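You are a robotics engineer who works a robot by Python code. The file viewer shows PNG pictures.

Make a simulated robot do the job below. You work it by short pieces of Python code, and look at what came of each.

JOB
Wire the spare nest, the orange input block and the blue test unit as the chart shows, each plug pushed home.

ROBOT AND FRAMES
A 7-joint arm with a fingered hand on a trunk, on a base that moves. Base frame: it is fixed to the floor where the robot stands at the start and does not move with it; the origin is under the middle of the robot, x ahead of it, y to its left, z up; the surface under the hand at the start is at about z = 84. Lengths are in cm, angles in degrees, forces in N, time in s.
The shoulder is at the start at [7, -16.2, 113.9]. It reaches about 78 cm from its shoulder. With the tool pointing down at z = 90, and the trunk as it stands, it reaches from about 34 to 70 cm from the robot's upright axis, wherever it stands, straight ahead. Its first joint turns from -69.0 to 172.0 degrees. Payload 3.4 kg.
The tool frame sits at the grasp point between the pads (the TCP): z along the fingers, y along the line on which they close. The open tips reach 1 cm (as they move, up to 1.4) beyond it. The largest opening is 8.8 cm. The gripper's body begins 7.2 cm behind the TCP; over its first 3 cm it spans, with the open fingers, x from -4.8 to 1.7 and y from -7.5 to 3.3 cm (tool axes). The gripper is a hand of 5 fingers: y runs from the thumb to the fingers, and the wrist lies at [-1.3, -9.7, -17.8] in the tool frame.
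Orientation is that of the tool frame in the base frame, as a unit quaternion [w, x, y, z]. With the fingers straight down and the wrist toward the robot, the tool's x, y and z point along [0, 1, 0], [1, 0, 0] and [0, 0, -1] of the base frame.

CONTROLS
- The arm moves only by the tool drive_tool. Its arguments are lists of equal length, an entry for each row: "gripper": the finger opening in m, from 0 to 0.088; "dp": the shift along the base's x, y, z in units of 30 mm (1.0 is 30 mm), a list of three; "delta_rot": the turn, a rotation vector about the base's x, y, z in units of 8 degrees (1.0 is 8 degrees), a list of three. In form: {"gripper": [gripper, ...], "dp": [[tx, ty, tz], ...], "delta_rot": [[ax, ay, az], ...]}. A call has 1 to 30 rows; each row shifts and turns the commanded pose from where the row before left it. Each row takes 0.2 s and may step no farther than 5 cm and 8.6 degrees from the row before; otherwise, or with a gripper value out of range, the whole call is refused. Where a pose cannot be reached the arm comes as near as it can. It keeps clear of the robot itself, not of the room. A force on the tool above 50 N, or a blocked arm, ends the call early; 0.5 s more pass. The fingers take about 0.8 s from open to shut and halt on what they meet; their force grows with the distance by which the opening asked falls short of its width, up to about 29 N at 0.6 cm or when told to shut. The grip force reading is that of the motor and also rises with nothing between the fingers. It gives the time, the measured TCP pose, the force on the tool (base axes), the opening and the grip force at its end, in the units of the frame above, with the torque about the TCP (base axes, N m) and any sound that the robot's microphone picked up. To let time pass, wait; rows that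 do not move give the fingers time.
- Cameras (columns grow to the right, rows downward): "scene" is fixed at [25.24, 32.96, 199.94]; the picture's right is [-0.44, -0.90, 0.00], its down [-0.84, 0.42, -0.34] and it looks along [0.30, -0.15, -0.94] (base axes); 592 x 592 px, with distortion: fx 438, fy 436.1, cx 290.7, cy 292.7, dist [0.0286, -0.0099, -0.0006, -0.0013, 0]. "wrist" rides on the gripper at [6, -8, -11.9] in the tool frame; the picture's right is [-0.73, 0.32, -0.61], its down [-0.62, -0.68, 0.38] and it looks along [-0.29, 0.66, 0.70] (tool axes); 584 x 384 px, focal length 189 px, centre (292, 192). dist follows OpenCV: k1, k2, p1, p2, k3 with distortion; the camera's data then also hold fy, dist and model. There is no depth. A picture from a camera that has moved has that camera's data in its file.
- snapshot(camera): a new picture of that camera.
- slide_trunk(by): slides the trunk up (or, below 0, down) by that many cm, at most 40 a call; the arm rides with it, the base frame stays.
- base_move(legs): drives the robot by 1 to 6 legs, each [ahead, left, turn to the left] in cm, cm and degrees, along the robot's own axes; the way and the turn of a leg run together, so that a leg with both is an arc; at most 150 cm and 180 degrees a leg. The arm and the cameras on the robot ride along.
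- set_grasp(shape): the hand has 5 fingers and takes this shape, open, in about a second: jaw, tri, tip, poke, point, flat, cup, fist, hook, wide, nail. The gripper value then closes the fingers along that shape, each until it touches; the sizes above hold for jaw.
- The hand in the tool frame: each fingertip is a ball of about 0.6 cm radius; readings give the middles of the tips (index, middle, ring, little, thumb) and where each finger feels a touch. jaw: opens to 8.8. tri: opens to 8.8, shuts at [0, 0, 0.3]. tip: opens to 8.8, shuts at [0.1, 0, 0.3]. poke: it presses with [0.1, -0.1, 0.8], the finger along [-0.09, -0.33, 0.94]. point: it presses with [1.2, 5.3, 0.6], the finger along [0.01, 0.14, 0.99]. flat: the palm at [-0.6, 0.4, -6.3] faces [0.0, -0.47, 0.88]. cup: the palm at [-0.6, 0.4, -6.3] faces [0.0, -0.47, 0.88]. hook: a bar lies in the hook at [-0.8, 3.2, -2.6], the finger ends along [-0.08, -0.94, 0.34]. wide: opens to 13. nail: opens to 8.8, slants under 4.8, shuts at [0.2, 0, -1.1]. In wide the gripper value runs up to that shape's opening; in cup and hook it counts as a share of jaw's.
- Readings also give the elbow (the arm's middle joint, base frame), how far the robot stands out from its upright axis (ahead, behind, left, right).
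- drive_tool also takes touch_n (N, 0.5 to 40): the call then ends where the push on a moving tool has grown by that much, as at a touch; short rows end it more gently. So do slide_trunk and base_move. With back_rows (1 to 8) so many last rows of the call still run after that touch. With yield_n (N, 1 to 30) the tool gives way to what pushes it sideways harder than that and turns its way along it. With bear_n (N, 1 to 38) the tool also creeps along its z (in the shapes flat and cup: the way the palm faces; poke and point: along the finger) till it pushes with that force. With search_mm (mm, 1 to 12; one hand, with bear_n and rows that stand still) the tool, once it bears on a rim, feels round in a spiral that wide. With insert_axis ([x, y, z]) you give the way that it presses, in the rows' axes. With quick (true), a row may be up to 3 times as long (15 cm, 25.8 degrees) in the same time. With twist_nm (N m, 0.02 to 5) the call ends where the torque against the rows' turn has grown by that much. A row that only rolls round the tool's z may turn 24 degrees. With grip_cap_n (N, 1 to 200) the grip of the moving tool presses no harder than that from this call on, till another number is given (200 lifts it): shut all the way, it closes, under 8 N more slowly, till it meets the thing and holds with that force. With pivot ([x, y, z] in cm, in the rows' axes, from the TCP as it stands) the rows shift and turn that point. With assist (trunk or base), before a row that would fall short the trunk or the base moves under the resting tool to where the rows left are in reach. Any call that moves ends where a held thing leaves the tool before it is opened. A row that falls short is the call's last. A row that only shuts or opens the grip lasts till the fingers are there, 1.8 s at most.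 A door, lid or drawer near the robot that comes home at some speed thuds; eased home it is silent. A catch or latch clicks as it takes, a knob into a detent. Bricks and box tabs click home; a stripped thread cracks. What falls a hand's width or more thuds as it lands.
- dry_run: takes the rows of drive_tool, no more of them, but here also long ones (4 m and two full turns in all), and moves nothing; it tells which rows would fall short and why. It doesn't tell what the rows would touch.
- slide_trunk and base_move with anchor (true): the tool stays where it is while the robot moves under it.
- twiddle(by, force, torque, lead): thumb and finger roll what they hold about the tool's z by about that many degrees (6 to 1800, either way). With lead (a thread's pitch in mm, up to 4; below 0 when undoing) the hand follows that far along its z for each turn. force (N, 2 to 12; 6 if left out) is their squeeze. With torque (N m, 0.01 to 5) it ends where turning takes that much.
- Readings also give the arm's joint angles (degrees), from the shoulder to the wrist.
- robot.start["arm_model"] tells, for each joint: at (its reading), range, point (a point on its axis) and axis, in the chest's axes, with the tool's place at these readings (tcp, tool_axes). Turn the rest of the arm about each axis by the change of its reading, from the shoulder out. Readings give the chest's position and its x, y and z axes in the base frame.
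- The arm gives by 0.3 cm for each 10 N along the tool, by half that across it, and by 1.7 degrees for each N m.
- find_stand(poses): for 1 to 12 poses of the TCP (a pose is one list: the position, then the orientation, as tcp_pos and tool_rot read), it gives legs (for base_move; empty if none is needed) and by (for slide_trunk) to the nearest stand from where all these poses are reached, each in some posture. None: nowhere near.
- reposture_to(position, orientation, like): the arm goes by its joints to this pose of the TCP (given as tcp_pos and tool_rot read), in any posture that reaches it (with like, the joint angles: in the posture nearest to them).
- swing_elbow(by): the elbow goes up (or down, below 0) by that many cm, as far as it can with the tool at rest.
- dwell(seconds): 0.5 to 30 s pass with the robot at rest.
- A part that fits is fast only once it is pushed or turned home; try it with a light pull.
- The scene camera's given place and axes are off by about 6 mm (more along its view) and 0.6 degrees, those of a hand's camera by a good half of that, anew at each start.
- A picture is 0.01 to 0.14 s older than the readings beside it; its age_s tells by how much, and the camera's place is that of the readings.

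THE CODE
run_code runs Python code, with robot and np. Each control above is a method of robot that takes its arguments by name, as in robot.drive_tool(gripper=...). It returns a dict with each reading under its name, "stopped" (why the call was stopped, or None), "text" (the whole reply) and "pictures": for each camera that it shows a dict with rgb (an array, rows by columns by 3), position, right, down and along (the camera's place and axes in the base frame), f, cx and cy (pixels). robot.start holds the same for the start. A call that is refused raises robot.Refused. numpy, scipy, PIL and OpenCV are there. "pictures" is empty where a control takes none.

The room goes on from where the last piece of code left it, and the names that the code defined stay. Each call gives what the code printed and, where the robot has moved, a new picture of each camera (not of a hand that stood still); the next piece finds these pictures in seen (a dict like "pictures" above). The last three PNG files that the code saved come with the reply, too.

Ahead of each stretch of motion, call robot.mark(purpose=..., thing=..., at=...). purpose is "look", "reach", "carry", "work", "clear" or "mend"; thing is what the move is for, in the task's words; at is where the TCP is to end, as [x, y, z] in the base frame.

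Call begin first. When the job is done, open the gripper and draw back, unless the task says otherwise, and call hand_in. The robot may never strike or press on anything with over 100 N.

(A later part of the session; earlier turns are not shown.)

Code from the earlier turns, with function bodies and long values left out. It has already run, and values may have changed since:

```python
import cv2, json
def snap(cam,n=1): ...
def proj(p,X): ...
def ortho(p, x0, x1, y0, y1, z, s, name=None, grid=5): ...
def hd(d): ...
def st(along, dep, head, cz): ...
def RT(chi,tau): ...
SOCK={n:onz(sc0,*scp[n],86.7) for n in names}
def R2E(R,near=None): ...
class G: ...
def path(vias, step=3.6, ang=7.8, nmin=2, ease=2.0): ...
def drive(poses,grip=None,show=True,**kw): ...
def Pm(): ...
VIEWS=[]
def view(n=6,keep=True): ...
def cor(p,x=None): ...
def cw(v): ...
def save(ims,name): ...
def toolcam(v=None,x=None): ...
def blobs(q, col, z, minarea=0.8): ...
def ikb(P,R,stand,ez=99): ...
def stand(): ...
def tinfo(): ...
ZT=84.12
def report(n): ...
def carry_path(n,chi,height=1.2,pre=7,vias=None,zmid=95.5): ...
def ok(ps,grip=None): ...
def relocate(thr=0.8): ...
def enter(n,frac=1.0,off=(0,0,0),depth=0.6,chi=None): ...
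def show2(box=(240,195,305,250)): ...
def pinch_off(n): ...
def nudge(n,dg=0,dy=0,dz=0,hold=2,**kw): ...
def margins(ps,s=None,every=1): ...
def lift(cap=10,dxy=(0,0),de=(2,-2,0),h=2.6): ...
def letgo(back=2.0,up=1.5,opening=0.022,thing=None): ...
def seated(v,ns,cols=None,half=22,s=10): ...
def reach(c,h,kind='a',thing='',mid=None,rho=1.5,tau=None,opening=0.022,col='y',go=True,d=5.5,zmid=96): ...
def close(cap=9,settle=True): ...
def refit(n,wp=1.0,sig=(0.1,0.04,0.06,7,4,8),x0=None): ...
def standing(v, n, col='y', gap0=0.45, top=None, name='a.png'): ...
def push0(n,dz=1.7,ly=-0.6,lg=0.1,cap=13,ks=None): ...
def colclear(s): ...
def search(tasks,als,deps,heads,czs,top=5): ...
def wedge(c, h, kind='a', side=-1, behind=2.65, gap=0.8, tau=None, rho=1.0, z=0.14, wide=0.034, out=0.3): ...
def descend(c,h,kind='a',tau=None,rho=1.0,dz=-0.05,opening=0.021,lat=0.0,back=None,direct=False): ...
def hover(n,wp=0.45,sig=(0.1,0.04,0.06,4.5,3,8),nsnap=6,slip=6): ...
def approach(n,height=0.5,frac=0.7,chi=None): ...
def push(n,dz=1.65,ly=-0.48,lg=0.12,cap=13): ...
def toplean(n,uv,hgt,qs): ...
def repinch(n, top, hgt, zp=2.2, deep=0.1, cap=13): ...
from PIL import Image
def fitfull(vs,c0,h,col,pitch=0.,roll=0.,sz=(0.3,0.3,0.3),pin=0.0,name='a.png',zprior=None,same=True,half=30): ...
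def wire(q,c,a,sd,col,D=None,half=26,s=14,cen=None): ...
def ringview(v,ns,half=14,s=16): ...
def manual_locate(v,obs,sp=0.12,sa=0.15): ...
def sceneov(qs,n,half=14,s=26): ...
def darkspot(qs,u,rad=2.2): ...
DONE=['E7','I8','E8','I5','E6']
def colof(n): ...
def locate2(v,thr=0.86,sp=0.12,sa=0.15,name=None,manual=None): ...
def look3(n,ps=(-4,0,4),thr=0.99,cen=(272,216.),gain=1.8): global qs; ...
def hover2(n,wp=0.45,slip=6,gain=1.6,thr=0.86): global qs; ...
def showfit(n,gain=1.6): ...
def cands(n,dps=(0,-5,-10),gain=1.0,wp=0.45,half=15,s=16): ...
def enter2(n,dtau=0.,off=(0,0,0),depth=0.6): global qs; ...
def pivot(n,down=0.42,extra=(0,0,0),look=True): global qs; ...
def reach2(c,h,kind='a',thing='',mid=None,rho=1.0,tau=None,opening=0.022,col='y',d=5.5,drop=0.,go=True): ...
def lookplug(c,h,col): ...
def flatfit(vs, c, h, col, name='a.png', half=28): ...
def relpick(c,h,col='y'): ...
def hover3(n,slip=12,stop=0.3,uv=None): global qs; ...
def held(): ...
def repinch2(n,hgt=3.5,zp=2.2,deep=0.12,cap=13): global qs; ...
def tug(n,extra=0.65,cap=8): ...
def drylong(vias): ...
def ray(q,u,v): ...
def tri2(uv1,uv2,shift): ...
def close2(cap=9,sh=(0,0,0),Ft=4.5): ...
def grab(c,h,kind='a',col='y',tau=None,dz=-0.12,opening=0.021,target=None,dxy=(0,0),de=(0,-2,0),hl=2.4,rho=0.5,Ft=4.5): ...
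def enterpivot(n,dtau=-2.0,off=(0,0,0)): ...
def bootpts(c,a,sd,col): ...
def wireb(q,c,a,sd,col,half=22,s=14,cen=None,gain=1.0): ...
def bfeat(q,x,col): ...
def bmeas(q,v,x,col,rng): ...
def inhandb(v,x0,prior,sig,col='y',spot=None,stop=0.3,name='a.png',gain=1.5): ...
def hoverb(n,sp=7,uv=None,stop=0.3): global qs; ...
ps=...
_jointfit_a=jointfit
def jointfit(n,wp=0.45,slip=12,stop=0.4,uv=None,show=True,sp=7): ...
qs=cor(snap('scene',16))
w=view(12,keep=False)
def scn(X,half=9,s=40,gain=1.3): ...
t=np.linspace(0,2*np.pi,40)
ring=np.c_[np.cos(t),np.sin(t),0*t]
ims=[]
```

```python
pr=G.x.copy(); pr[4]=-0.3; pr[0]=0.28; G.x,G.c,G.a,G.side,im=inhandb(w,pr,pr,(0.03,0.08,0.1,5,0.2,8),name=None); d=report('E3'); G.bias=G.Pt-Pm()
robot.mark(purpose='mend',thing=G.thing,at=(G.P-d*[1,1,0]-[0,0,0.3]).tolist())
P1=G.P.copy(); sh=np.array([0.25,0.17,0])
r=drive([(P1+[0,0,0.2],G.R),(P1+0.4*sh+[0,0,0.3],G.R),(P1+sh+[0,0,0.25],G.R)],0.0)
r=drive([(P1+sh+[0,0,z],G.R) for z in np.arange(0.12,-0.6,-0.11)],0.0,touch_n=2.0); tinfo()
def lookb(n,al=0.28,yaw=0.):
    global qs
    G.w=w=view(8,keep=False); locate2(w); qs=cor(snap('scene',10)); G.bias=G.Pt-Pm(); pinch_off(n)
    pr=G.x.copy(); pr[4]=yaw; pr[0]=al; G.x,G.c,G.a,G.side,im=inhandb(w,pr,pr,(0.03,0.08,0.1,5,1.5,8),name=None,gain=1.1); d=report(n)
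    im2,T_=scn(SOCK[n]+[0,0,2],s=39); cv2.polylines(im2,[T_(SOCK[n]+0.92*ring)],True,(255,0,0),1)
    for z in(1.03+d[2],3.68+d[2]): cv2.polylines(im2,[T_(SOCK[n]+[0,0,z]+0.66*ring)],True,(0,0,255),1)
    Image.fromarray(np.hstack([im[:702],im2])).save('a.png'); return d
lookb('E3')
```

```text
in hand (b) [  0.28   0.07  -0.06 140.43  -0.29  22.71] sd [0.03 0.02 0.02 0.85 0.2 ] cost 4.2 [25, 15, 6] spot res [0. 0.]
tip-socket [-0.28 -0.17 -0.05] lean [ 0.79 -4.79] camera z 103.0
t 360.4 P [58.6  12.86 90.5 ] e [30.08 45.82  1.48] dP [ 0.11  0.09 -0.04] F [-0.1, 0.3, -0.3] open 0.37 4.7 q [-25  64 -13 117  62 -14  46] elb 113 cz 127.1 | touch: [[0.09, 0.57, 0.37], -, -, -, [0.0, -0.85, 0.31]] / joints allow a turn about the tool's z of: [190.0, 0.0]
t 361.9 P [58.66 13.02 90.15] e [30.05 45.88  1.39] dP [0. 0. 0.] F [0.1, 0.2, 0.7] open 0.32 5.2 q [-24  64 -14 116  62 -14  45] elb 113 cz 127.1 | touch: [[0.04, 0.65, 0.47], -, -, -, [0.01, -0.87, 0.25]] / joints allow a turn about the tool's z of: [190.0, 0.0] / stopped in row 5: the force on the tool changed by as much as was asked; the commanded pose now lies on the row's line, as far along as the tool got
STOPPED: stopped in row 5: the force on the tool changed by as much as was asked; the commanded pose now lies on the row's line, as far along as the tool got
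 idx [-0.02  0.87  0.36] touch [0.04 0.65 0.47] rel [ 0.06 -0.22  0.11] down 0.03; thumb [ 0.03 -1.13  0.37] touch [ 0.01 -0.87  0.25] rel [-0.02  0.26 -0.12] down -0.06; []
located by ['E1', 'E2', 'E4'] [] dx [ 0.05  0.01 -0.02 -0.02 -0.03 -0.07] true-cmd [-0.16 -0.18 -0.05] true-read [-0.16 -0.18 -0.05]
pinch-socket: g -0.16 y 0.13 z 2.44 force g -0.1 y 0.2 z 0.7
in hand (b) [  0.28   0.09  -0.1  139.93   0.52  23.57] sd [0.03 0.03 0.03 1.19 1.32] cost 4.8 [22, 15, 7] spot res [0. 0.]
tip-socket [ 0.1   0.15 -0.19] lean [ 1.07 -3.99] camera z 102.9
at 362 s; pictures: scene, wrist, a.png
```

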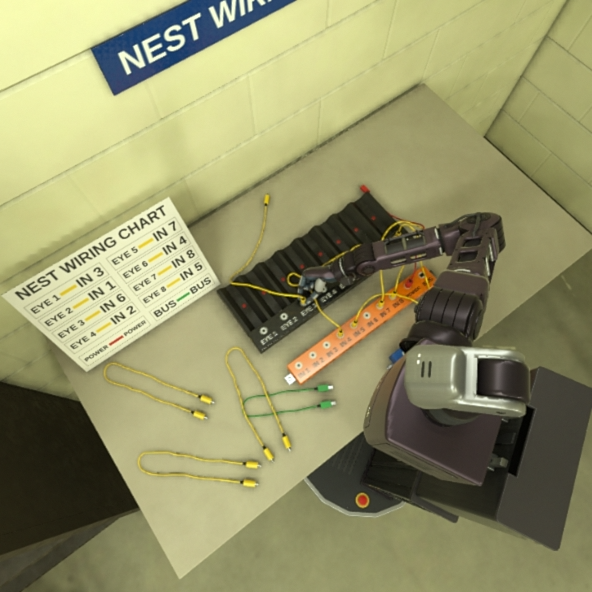

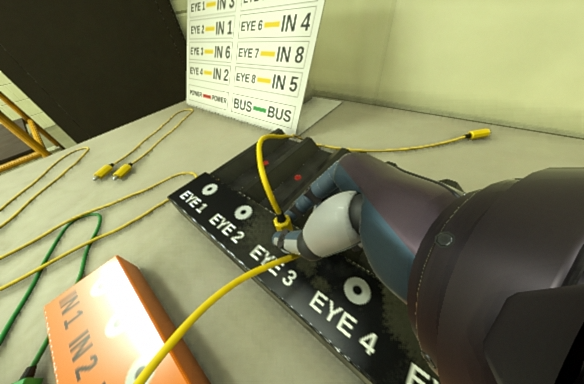

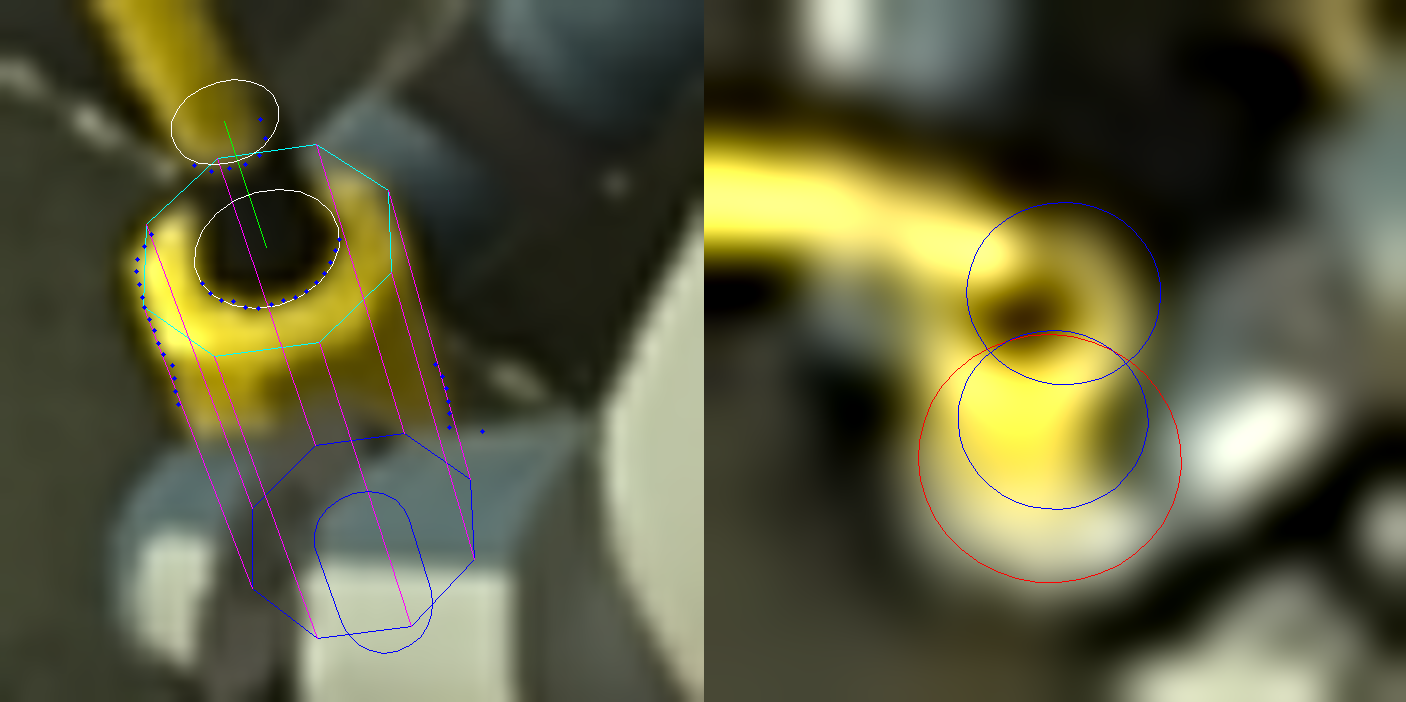

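```python
robot.mark(purpose='work',thing=G.thing,at=(SOCK['E3']+[0,0,1.5]).tolist())
P1=G.P.copy(); sh=np.array([-0.17,-0.24,0])
r=drive([(P1+sh*k-[0,0,z],G.R) for k,z in((0.35,0.06),(0.7,0.14),(1,0.24),(1,0.36),(1,0.42),(1,0.42))],0.0); tinfo(); lookb('E3')
```

```text
t 363.3 P [58.66 12.74 89.98] e [30.01 46.2   1.03] dP [ 0.17 -0.04  0.25] F [0.6, 1.5, 5.2] open 0.23 10.0 q [-25  65 -15 116  62 -12  45] elb 113 cz 127.1 | touch: [[0.04, 0.59, 0.42], -, -, -, [0.01, -0.73, 0.28]] / joints allow a turn about the tool's z of: [190.0, 0.0]
 idx [-0.06  0.79  0.37] touch [0.04 0.59 0.42] rel [ 0.1  -0.2   0.05] down -0.04; thumb [ 0.03 -1.13  0.37] touch [ 0.01 -0.73  0.28] rel [-0.02  0.4  -0.09] down -0.04; []
located by ['E1', 'E2', 'E4'] [] dx [ 0.03  0.04 -0.15 -0.05 -0.04 -0.06] true-cmd [-0.08 -0.15  0.18] true-read [-0.25 -0.11 -0.07]
pinch-socket: g -0.01 y -0.10 z 2.23 force g -1.0 y 1.3 z 5.2
in hand (b) [  0.29   0.04  -0.11 139.67   1.15  21.17] sd [0.03 0.03 0.03 1.49 1.32] cost 6.6 [20, 16, 7] spot res [0. 0.]
tip-socket [-0.02 -0.07 -0.41] lean [ 1.73 -3.04] camera z 102.6
at 363 s; pictures: scene, wrist, a.png
```

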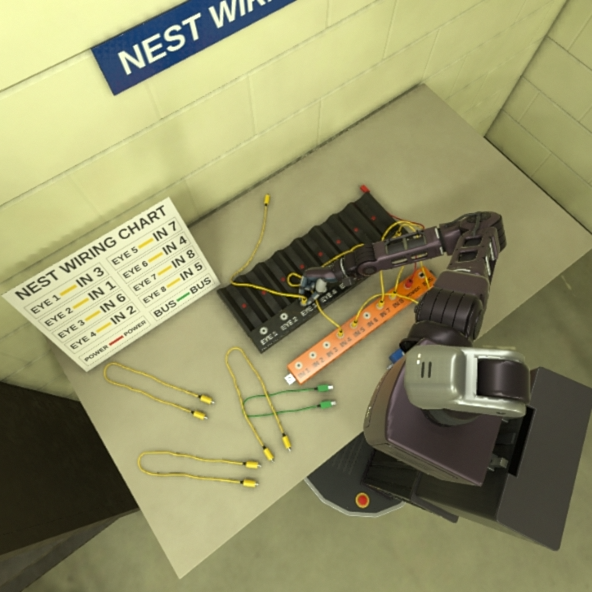

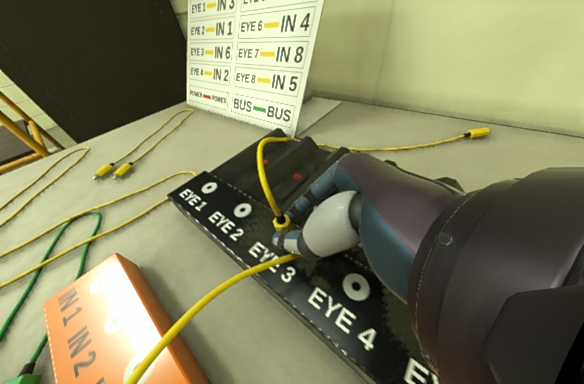

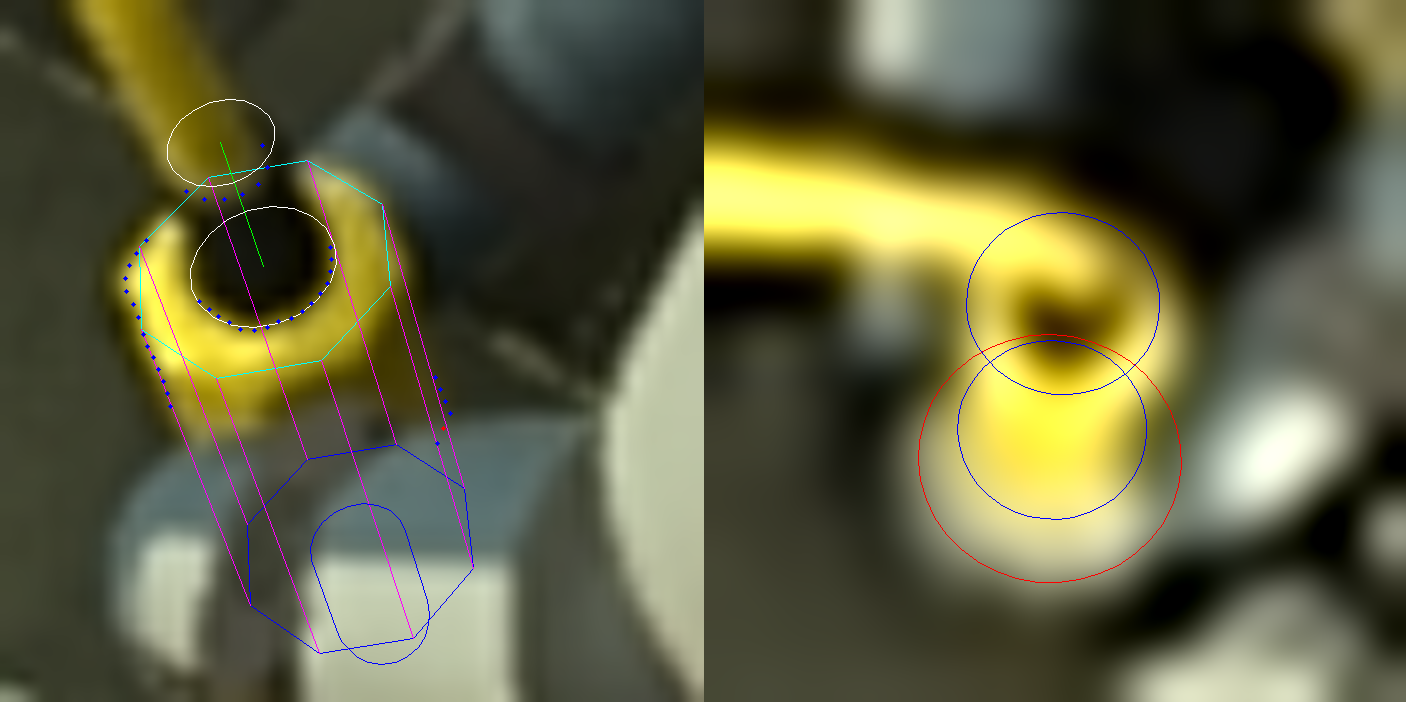

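```python
r=push0('E3',dz=0.6,ly=-0.12,lg=0.0,cap=13,ks=[(0.1,0.2),(0.4,0.5),(0.75,0.8),(1,1),(1,1),(1,1)]); print(G.snap); lookb('E3',al=0.15)
```

```text
t 364.7 P [58.44 12.7  89.63] e [30.1  46.22  0.99] dP [ 0.05 -0.02  0.5 ] F [1.6, 0.1, 11.6] open 0.17 12.4 q [-24  65 -16 115  63 -11  44] elb 113 cz 127.07 | mean force: [0.83, 0.66, 11.67] / touch: [[0.24, 0.56, 0.53], -, -, -, [0.11, -0.73, 0.25]] / joints allow a turn about the tool's z of: [200.0, 0.0]
 idx [0.23 0.78 0.46] touch [0.24 0.56 0.53] rel [ 0.01 -0.22  0.07] down 0.04; thumb [ 0.03 -1.13  0.37] touch [ 0.11 -0.73  0.25] rel [ 0.08  0.4  -0.12] down -0.13; []
pinch-socket: g -0.22 y -0.31 z 1.96 force g -0.2 y 1.0 z 11.7
False
located by ['E1', 'E2', 'E4'] [] dx [ 0.01 -0.   -0.08 -0.06 -0.11 -0.17] true-cmd [-0.04 -0.13  0.47] true-read [-0.1  -0.11 -0.03]
pinch-socket: g -0.15 y -0.18 z 1.99 force g -0.2 y 1.0 z 11.7
in hand (b) [  0.16  -0.     0.02 141.73   1.75  22.16] sd [0.03 0.04 0.03 1.16 1.26] cost 7.6 [25, 15, 7] spot res [0. 0.]
tip-socket [-0.07 -0.17 -0.51] lean [ 3.4  -4.39] camera z 102.3
at 365 s; pictures: scene, wrist, a.png
```

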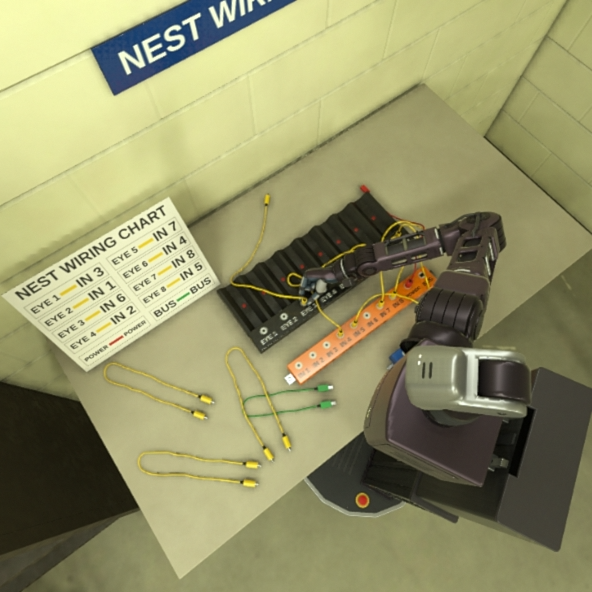

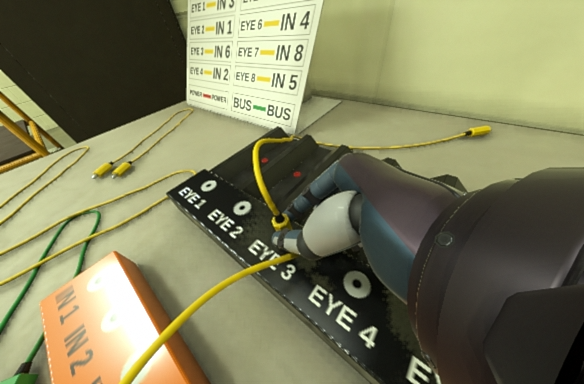

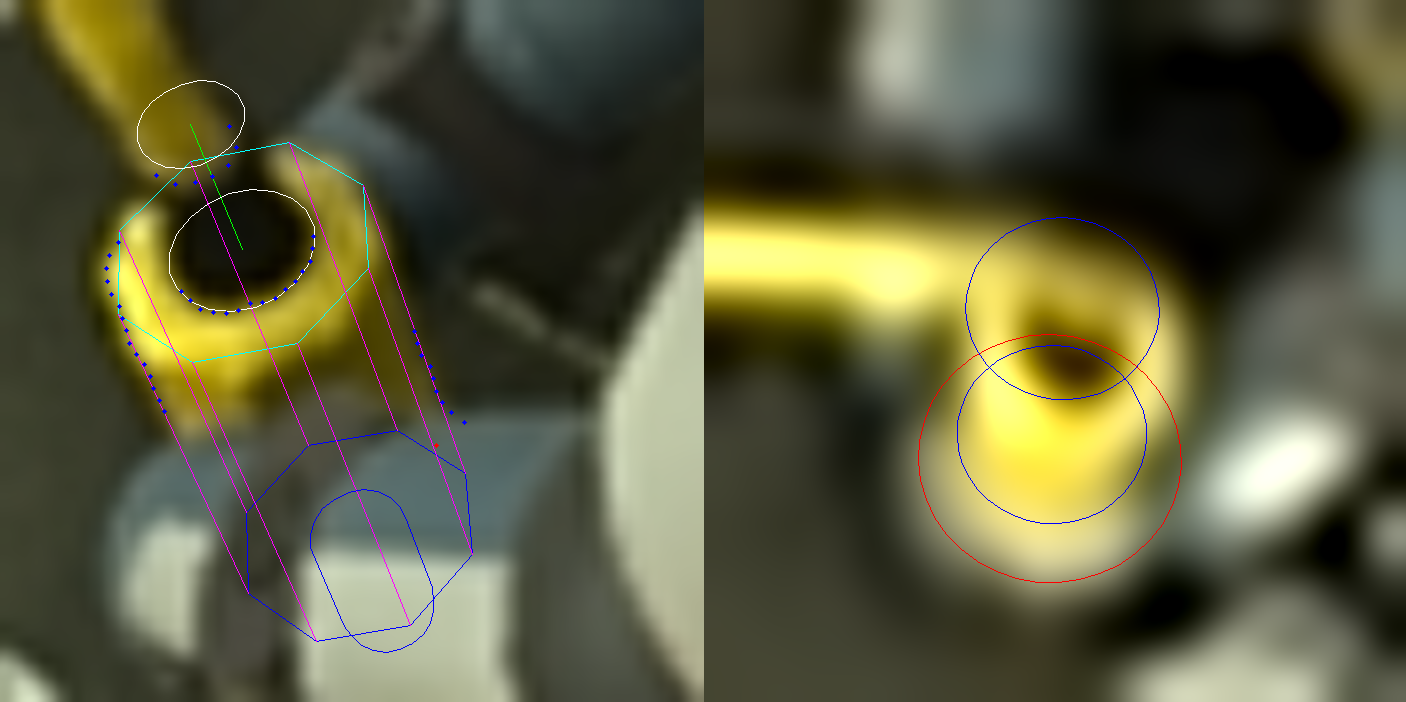

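```python
r=push0('E3',dz=0.55,ly=0.12,lg=0.05,cap=13,ks=[(0.1,0.5),(0.4,0.9),(0.75,1),(1,1),(1,1),(1,1)]); print(G.snap); lookb('E3',al=0.05)
```

```text
t 366.1 P [58.49 12.69 89.23] e [30.18 46.39  0.92] dP [-0.03 -0.05  0.65] F [1.7, 0.6, 13.2] open 0.17 13.3 q [-23  65 -18 114  64 -10  43] elb 113 cz 127.06 | mean force: [1.23, -0.03, 12.27] / touch: [[0.18, 0.63, 0.59], -, -, -, [0.1, -0.79, 0.29]] / joints allow a turn about the tool's z of: [200.0, 0.0] / heard: snap
 idx [0.23 0.78 0.46] touch [0.18 0.63 0.59] rel [-0.05 -0.15  0.13] down 0.12; thumb [ 0.13 -1.18  0.39] touch [ 0.1  -0.79  0.29] rel [-0.03  0.39 -0.1 ] down -0.04; []
pinch-socket: g -0.15 y -0.16 z 1.62 force g 0.6 y 1.0 z 12.3
True
located by ['E1', 'E2', 'E4'] [] dx [ 0.1   0.04 -0.09 -0.08 -0.07 -0.18] true-cmd [-0.01 -0.19  0.52] true-read [ 0.02 -0.14 -0.13]
pinch-socket: g -0.07 y -0.08 z 1.53 force g 0.6 y 1.0 z 12.3
in hand (b) [  0.05   0.02   0.09 140.12   0.83  20.03] sd [0.03 0.04 0.03 1.33 1.28] cost 7.5 [26, 15, 7] spot res [0. 0.]
tip-socket [ 0.03 -0.19 -0.87] lean [ 1.76 -3.41] camera z 101.8
at 366 s; pictures: scene, wrist, a.png
```

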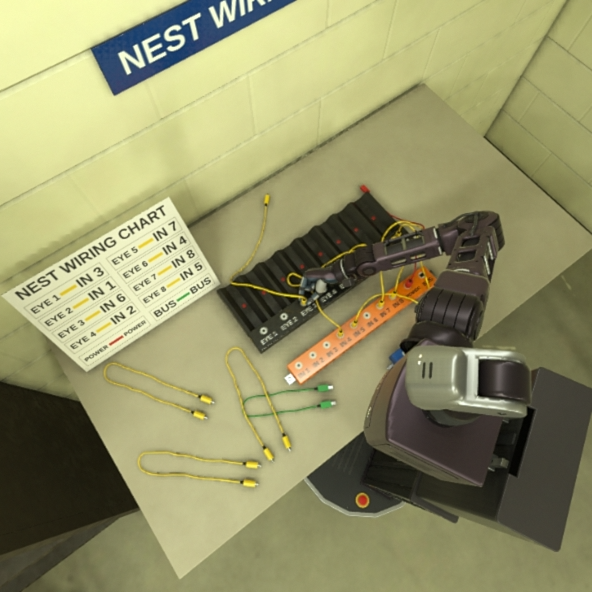

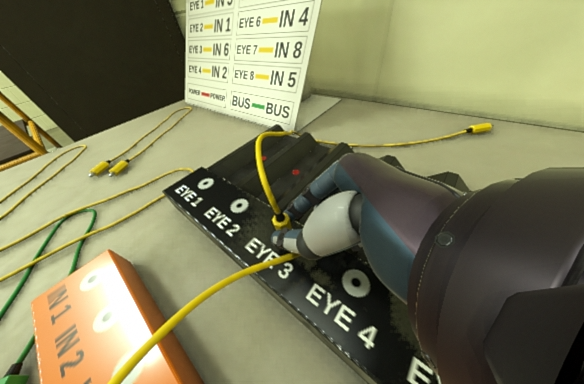

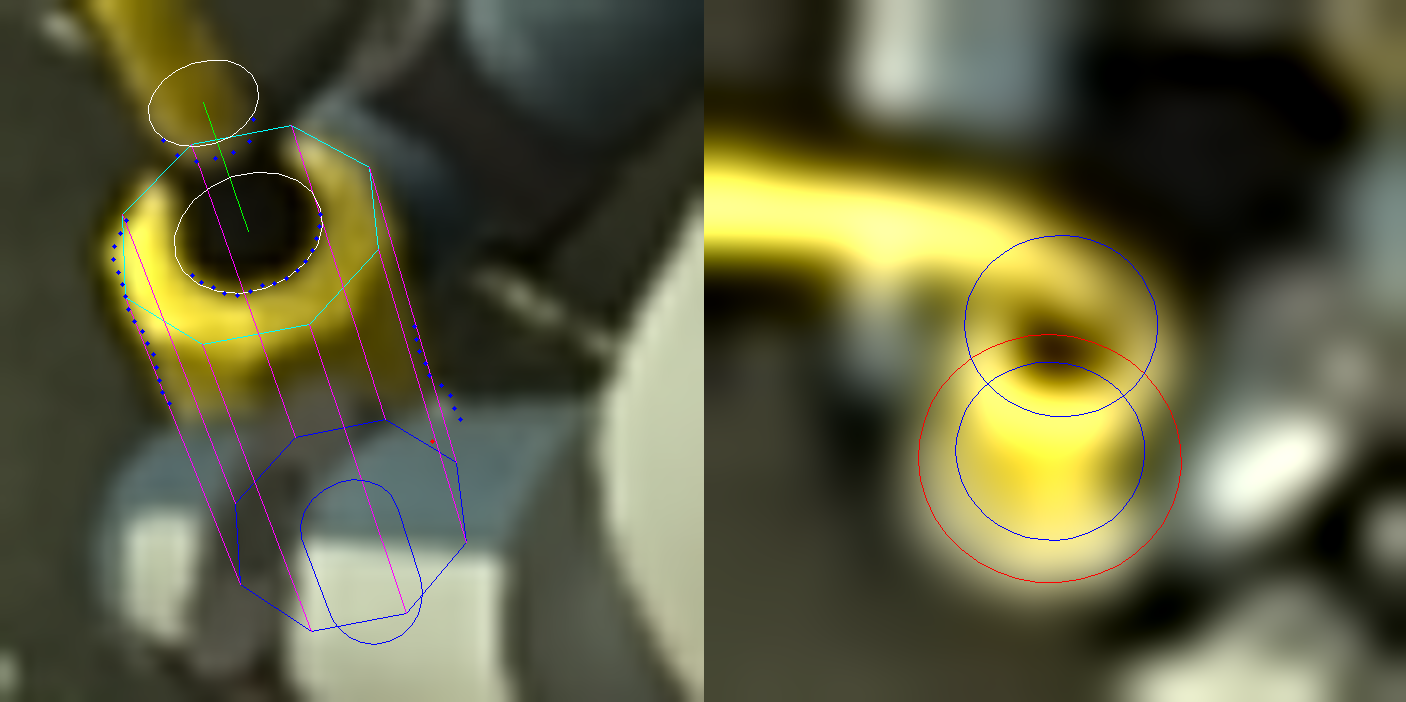

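```python
tug('E3',extra=0.5); DONE.append('E3')
r=letgo(back=2.2,up=2.0,opening=0.021)
w=view(6); G.w=w; locate2(w); sc=snap('scene',10); qs=cor(sc); ortho(qs,50,105,-15,40,ZT+0.7,16,'b.png')
bl=[(c_,h_) for c_,h_,a in blobs(qs,'y',ZT+0.7) if c_[0]>80 and c_[1]<20]; print(bl)
c,h=flatfit([cw(w)],np.r_[bl[0][0],84.76],bl[0][1],'y')
for tau in(25,33,41):
    search({'a':[(c+[0,0,0.3],RT(h-90,tau))],'a^':[(c+[0,0,4.3]-3.3*hd(h),RT(h-90,tau))]},range(4,56,6),[-2,0,2,4,6,8],range(-20,70,10),[106,110,114,120],top=2)
```

```text
t 367.2 P [58.68 12.68 89.59] e [30.02 45.89  1.57] dP [ 0.08 -0.1  -0.14] F [1.0, 0.2, -6.0] open 0.0 8.0 q [-24  64 -16 116  62 -12  44] elb 113 cz 127.04 | mean force: [0.61, 1.23, -4.83] / touch: [[-0.04, 0.62, 0.5], -, -, -, [-0.15, -0.78, 0.32]] / joints allow a turn about the tool's z of: [190.0, 0.0]
pinch-socket: g 0.23 y 0.11 z 1.72 force g -0.8 y 1.1 z -4.8
t 369.8 P [59.38 11.39 93.41] e [30.01 45.93  1.29] dP [-0.04 -0.05  0.15] F [-0.8, 0.3, -0.2] open 2.11 0.1 q [-33  72  -6 120  65 -10  49] elb 118 cz 127.12 | joints allow a turn about the tool's z of: [190.0, 0.0]
located by ['E1', 'E2', 'E4'] ['E5'] dx [-0.06  0.11 -0.01 -0.08  0.07  0.06] true-cmd [-0.14 -0.14 -0.02] true-read [-0.1  -0.1  -0.17]
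[(array([94.11,  7.36]), np.float64(-33.232368535636176))]
flat plug [93.76  7.47 84.77] h -33.3 roll 2.8 cost 0.33
[-19.  22.   2.  30. 106.] [ 17.7  21.3  30.  106. ] {'a': -19, 'a^': -5}
[-19.  16.   4.  40. 106.] [ 16.8  15.1  40.  106. ] {'a': -19, 'a^': -6}
[-12.  22.   2.  30. 106.] [ 17.7  21.3  30.  106. ] {'a': -12, 'a^': -2}
[-12.  22.   4.  40. 106.] [ 15.7  21.   40.  106. ] {'a': -12, 'a^': 0}
[ -6.  22.   4.  40. 106.] [ 15.7  21.   40.  106. ] {'a': -6, 'a^': 9}
[ -6.  22.   2.  30. 106.] [ 17.7  21.3  30.  106. ] {'a': -6, 'a^': 0}
at 370 s; pictures: scene, wrist, b.png, a.png
```

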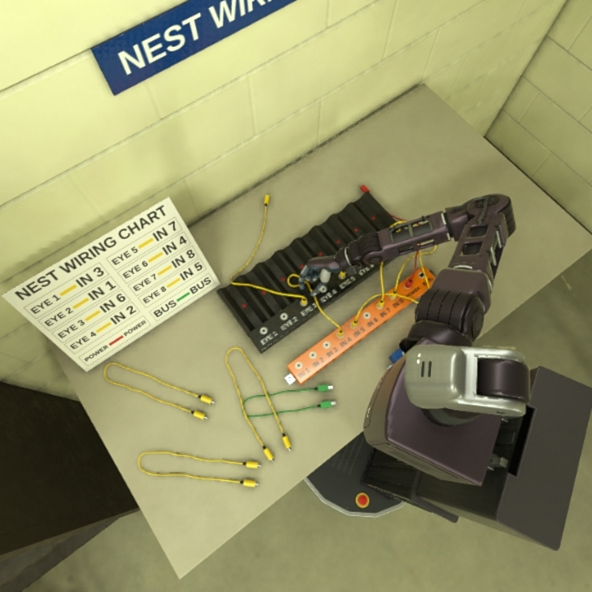

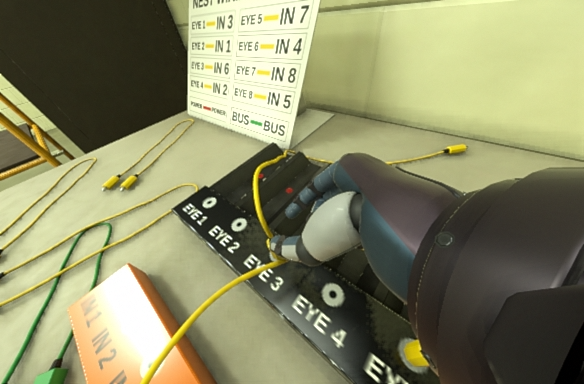

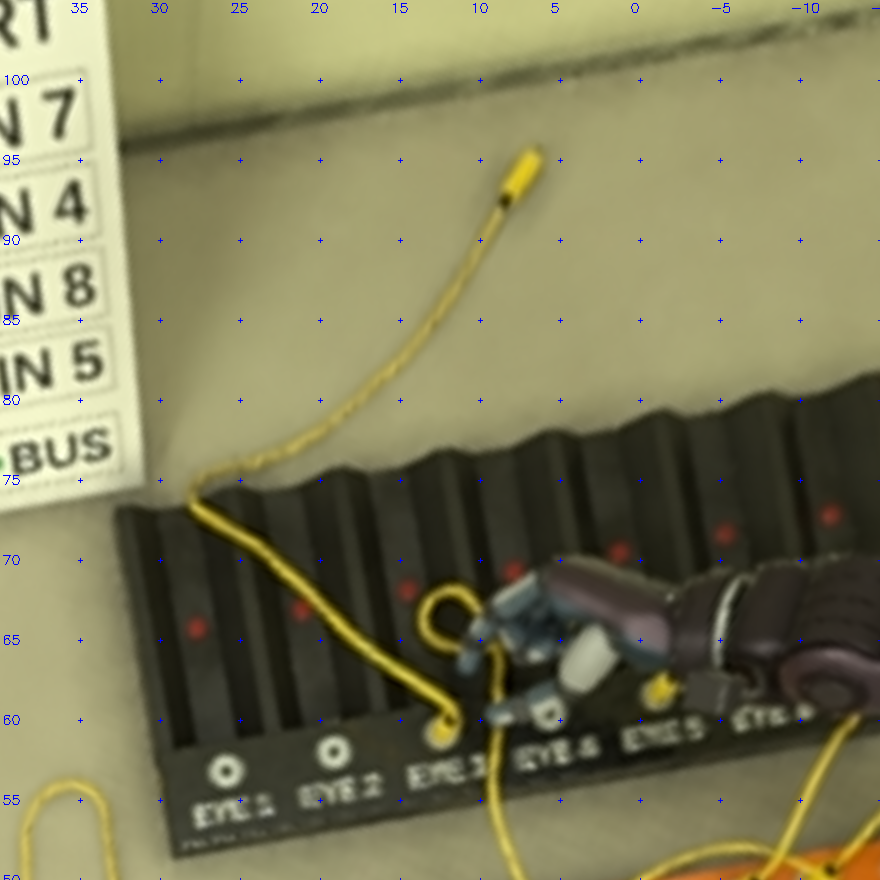

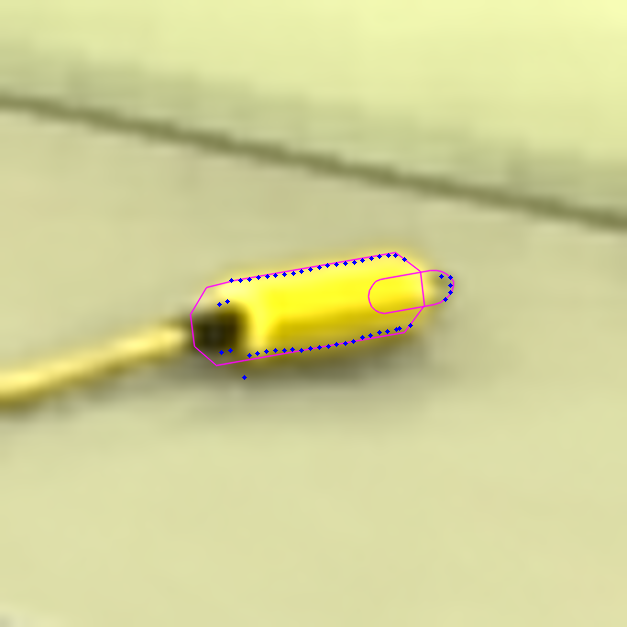

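```python
s=stand(); c=np.array([93.95,7.4,84.76]); h=-33.
for cz in(120,124,127,132,137):
    s2=(s[0],s[1],s[2],cz); print(cz,'pick',int(ikb(c+[0,0,0.25],RT(57,-46),s2)[0]),'I6b',[(c_,int(ikb(SOCK['I6']+[0,0,2],RT(c_,44),s2)[0]),int(ikb(SOCK['I6']+[0,0,11],RT(c_,44),s2)[0])) for c_ in range(70,130,10)])
s2=st(-6,4.5,38,127)
for cz in(120,127,134):
    s2=s2[:3]+(cz,); print(np.round(s2,1),'pick',int(ikb(c+[0,0,0.25],RT(57,-46),s2)[0]),'I6b',[(c_,int(ikb(SOCK['I6']+[0,0,2],RT(c_,44),s2)[0])) for c_ in range(70,130,10)])
```

```text
120 pick 50 I6b [(70, 10, 12), (80, 9, 15), (90, 11, 12), (100, 13, 9), (110, 17, 8), (120, 14, 7)]
124 pick 41 I6b [(70, 13, 16), (80, 15, 10), (90, 18, 8), (100, 25, 7), (110, 22, 7), (120, 18, 6)]
127 pick 32 I6b [(70, 16, 14), (80, 19, 8), (90, 27, 9), (100, 25, 8), (110, 23, 10), (120, 20, 10)]
132 pick 0 I6b [(70, 24, 12), (80, 30, 13), (90, 28, 16), (100, 26, 25), (110, 24, 21), (120, 23, 16)]
137 pick -16 I6b [(70, 32, 17), (80, 29, 21), (90, 26, 27), (100, 24, 25), (110, 22, 23), (120, 21, 20)]
[ 20.1  -6.7  38.  120. ] pick 40 I6b [(70, 11), (80, 15), (90, 19), (100, 23), (110, 27), (120, 27)]
[ 20.1  -6.7  38.  127. ] pick 22 I6b [(70, 23), (80, 27), (90, 31), (100, 34), (110, 33), (120, 29)]
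[ 20.1  -6.7  38.  134. ] pick -12 I6b [(70, 38), (80, 41), (90, 40), (100, 36), (110, 31), (120, 27)]
at 370 s; pictures: none, as the robot has not moved
```

```python
o=reach2(c,h,'b','second yellow plug of the EYE 3 lead',tau=-45,rho=0.0,mid=lambda P0,e0,Pp,ep:[(P0+[2,-1,6],e0+(ep-e0)*0.12),(np.array([78,9,100.]),e0+(ep-e0)*0.55)])
if o:
    print(o); c,h=flatfit([cw(VIEWS[-2]),cw(G.w)],o[0],o[1],'y')
    vs=[v for v in VIEWS if 265<v.get('t',0)<269]
```

```text
[90.35  9.78 88.85] [ 57. -45.   0.] [22. 16. 23. 34. 37. 40. 43. 46.]
15 rows: every row is in reach
t 374.5 P [90.17  9.74 88.78] e [ 57.22 -44.72  -0.04] dP [-0.18 -0.04 -0.07] F [0.0, -0.5, -0.3] open 2.21 0.0 q [ 30  46 -36  72   8 -40   0] elb 108 cz 126.8 | joints allow a turn about the tool's z of: [100.0, -80.0]
located by [] [] dx [0. 0. 0. 0. 0. 0.] true-cmd [-0.21 -0.04 -0.06] true-read [-0.03 -0.01  0.02]
plug [93.92  7.52 84.76] heading -32.6 pitch -0.0 rms 0.33
flat plug [93.72  7.54 84.77] h -31.8 roll -3.5 cost 0.25
(array([93.72,  7.54, 84.76]), np.float64(-31.833635891755335))
flat plug [93.74  7.55 84.76] h -32.2 roll -0.0 cost 0.33
at 375 s; pictures: scene, wrist, a.png
```

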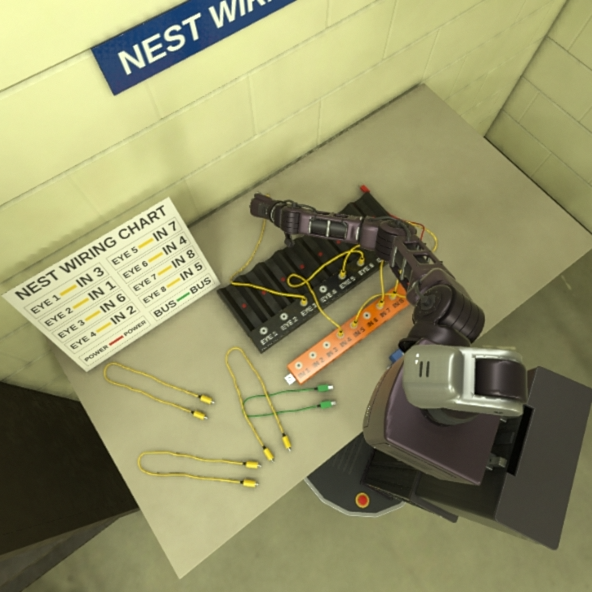

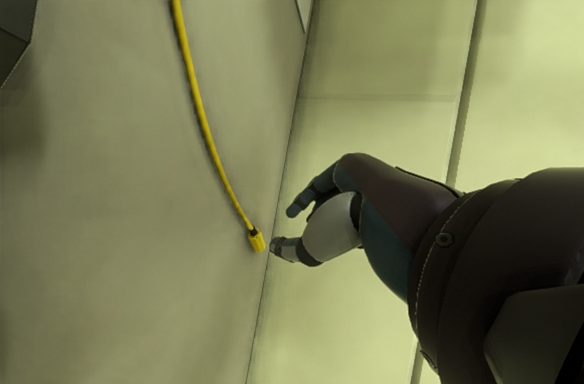

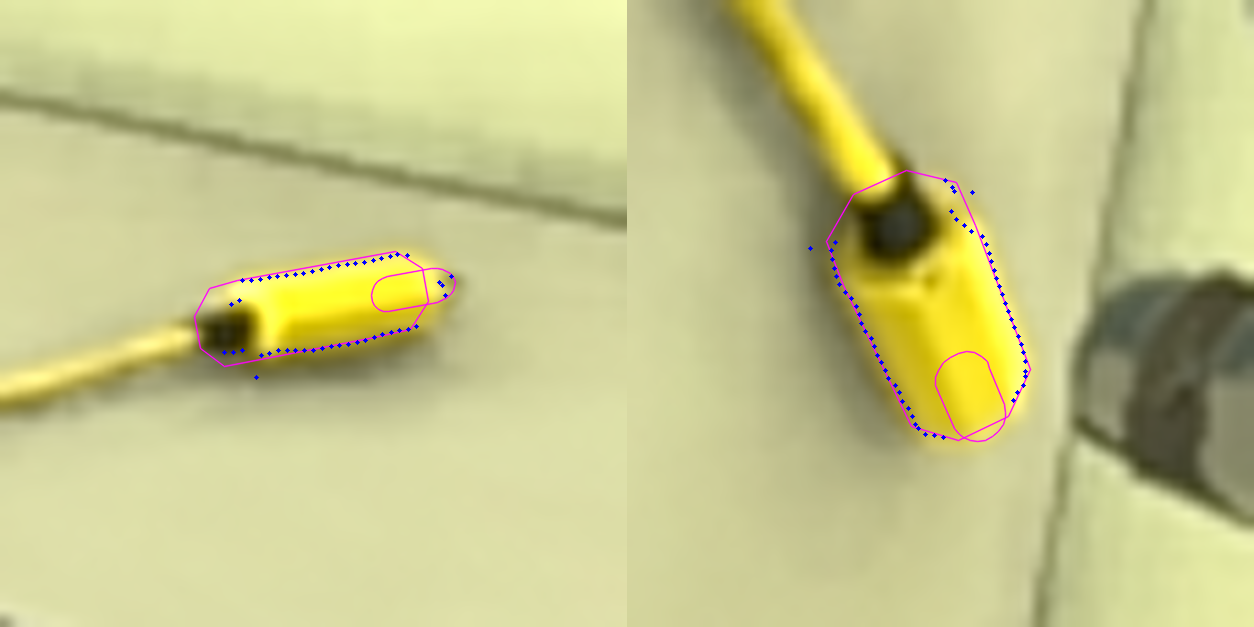

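```python
c=np.array([93.98,7.42,84.76]); h=-32.5
r=descend(c,h,'b',tau=-45,rho=0.0,dz=-0.15,opening=0.021)
G.w=view(5,keep=False); pr=[0.3,0,0.0,135,0,0]
o=inhandb(G.w,pr,pr,(0.2,0.2,0.2,0.7,2,5)); G.x=o[0]
```

```text
target [93.64  7.67 84.82]
t 376.6 P [93.79  7.62 84.91] e [ 57.13 -45.03   0.09] dP [-0.05 -0.1   0.04] F [-0.6, 1.1, 1.6] open 2.1 0.1 q [ 36  40 -38  49  10 -24  -6] elb 108 cz 126.8 | touch: [-, -, -, -, [0.33, -1.9, 1.05]] / joints allow a turn about the tool's z of: [60.0, -20.0]
 idx [0.02 1.66 0.32] thumb [ 0.09 -1.69  0.3 ] touch [ 0.33 -1.9   1.05] rel [ 0.24 -0.21  0.75] down 0.70; []
in hand (b) [  0.41   0.08  -0.09 134.73  -0.9    7.46] sd [0.14 0.09 0.05 0.56 1.15] cost 9.0 [40, 16, 7] spot res [0. 0.]
at 377 s; pictures: scene, wrist, a.png
```

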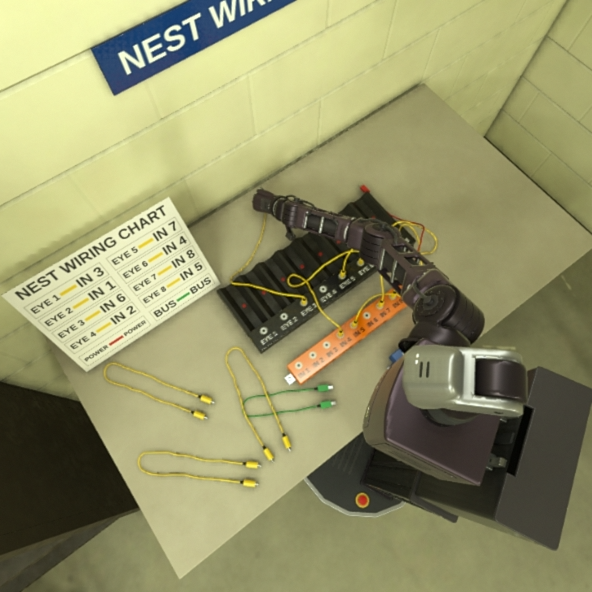

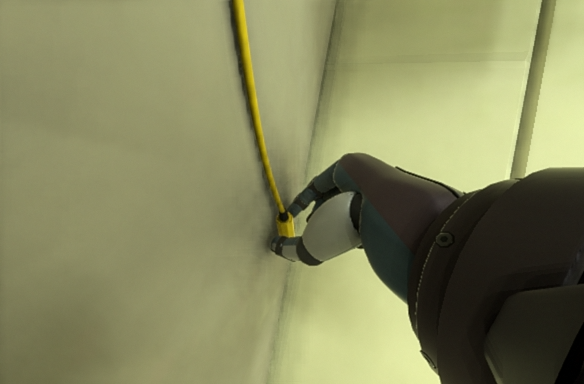

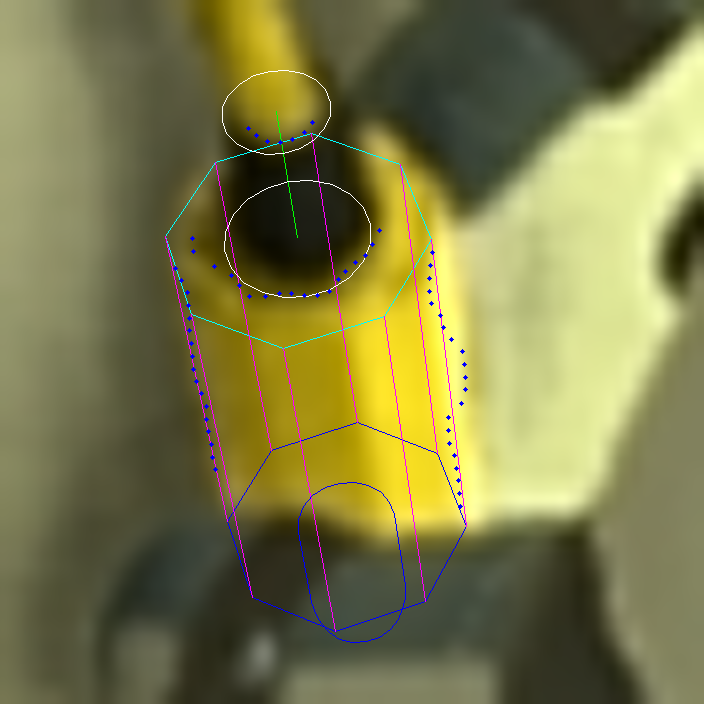

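```python
P1=G.P+0.03*hd(G.e[0])-[0,0,0.1]
r=drive([(P1,G.R)]*3,[G.grip,G.grip,0.0],grip_cap_n=9); tinfo()
robot.mark(purpose='carry',thing=G.thing,at=(SOCK['I6']+[0,0,1.5]).tolist())
P1=G.P.copy(); first=[(P1+[0,0,z],G.R) for z in(0.07,0.12,0.15,0.25)]; G.P=first[-1][0]
ps=first+path([(P1+[-0.8,0,2.6],G.e+[0,3,0])],step=1.2,ease=1); G.P=P1
r=drive(ps,0.0,grip_cap_n=10); tinfo()
G.w=view(5,keep=False); pr=np.array([0.33,0.03,0,136,0,5])
G.x,G.c,G.a,G.side,_=inhandb(G.w,pr,pr,(0.08,0.06,0.12,2.5,2,8)); G.x0=G.x.copy()
```

```text
t 377.8 P [93.75  7.71 84.93] e [ 57.23 -45.31  -0.21] dP [-0.11 -0.03  0.16] F [0.5, 1.1, 3.7] open 0.72 2.9 q [ 36  40 -38  49  10 -24  -6] elb 108 cz 126.83 | mean force: [0.1, 0.53, 2.62] / touch: [[0.26, 1.23, 0.88], -, -, -, [0.0, -0.68, 0.44]] / joints allow a turn about the tool's z of: [60.0, -20.0]
 idx [-0.07  1.23  0.43] touch [0.26 1.23 0.88] rel [0.33 0.   0.45] down 0.55; thumb [-0.03 -1.21  0.26] touch [ 0.   -0.68  0.44] rel [0.03 0.53 0.18] down 0.15; []
t 379.6 P [92.88  7.75 87.36] e [ 57.36 -42.02   0.42] dP [-0.18  0.01 -0.01] F [0.2, -0.1, -0.1] open 1.02 4.2 q [ 35  45 -40  59  18 -31  -8] elb 110 cz 126.81 | touch: [[0.06, 0.7, 0.32], -, -, -, [-0.05, -0.58, 0.31]] / joints allow a turn about the tool's z of: [80.0, -50.0]
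 idx [-0.01  1.16  0.4 ] touch [0.06 0.7  0.32] rel [ 0.07 -0.46 -0.08] down -0.02; thumb [-0.03 -1.07  0.16] touch [-0.05 -0.58  0.31] rel [-0.02  0.49  0.15] down 0.10; []
in hand (b) [  0.25   0.09  -0.15 135.57  -1.17  12.16] sd [0.06 0.05 0.03 1.07 1.36] cost 9.7 [25, 14, 7] spot res [0. 0.]
at 380 s; pictures: scene, wrist, a.png
```

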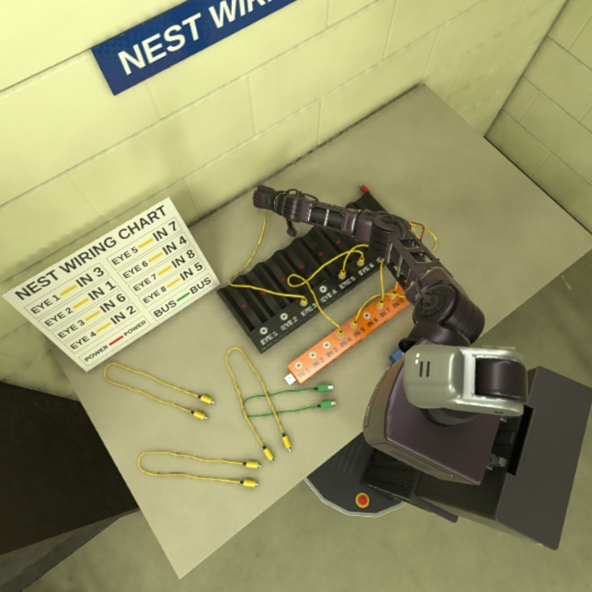

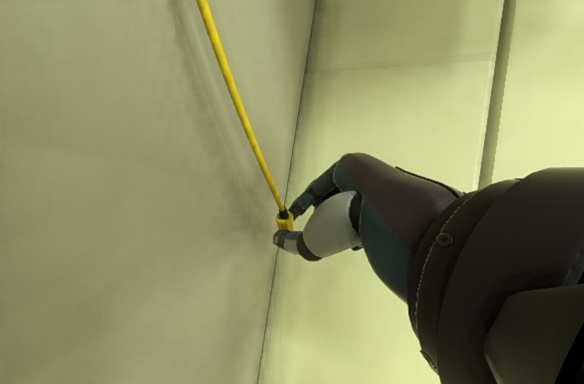

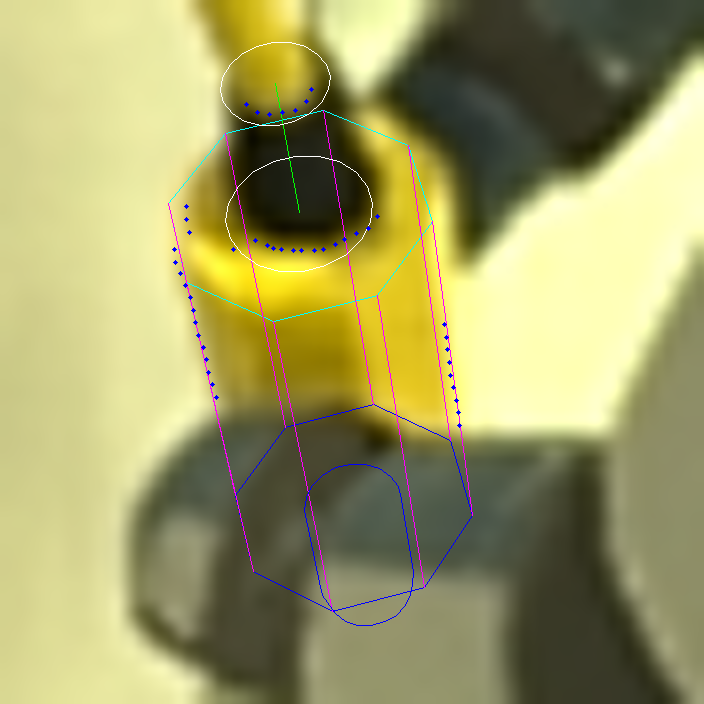

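```python
pr=np.array([0.1,0.07,-0.05,136,0,10]); G.x,G.c,G.a,G.side,_=inhandb(G.w,pr,pr,(0.2,0.03,0.12,2.5,1.5,8)); G.x0=G.x.copy()
```

```text
in hand (b) [  0.04   0.08  -0.1  134.03  -0.2   21.1 ] sd [0.07 0.03 0.03 1.14 1.33] cost 6.5 [28, 16, 6] spot res [0. 0.]
at 380 s; pictures: a.png
```

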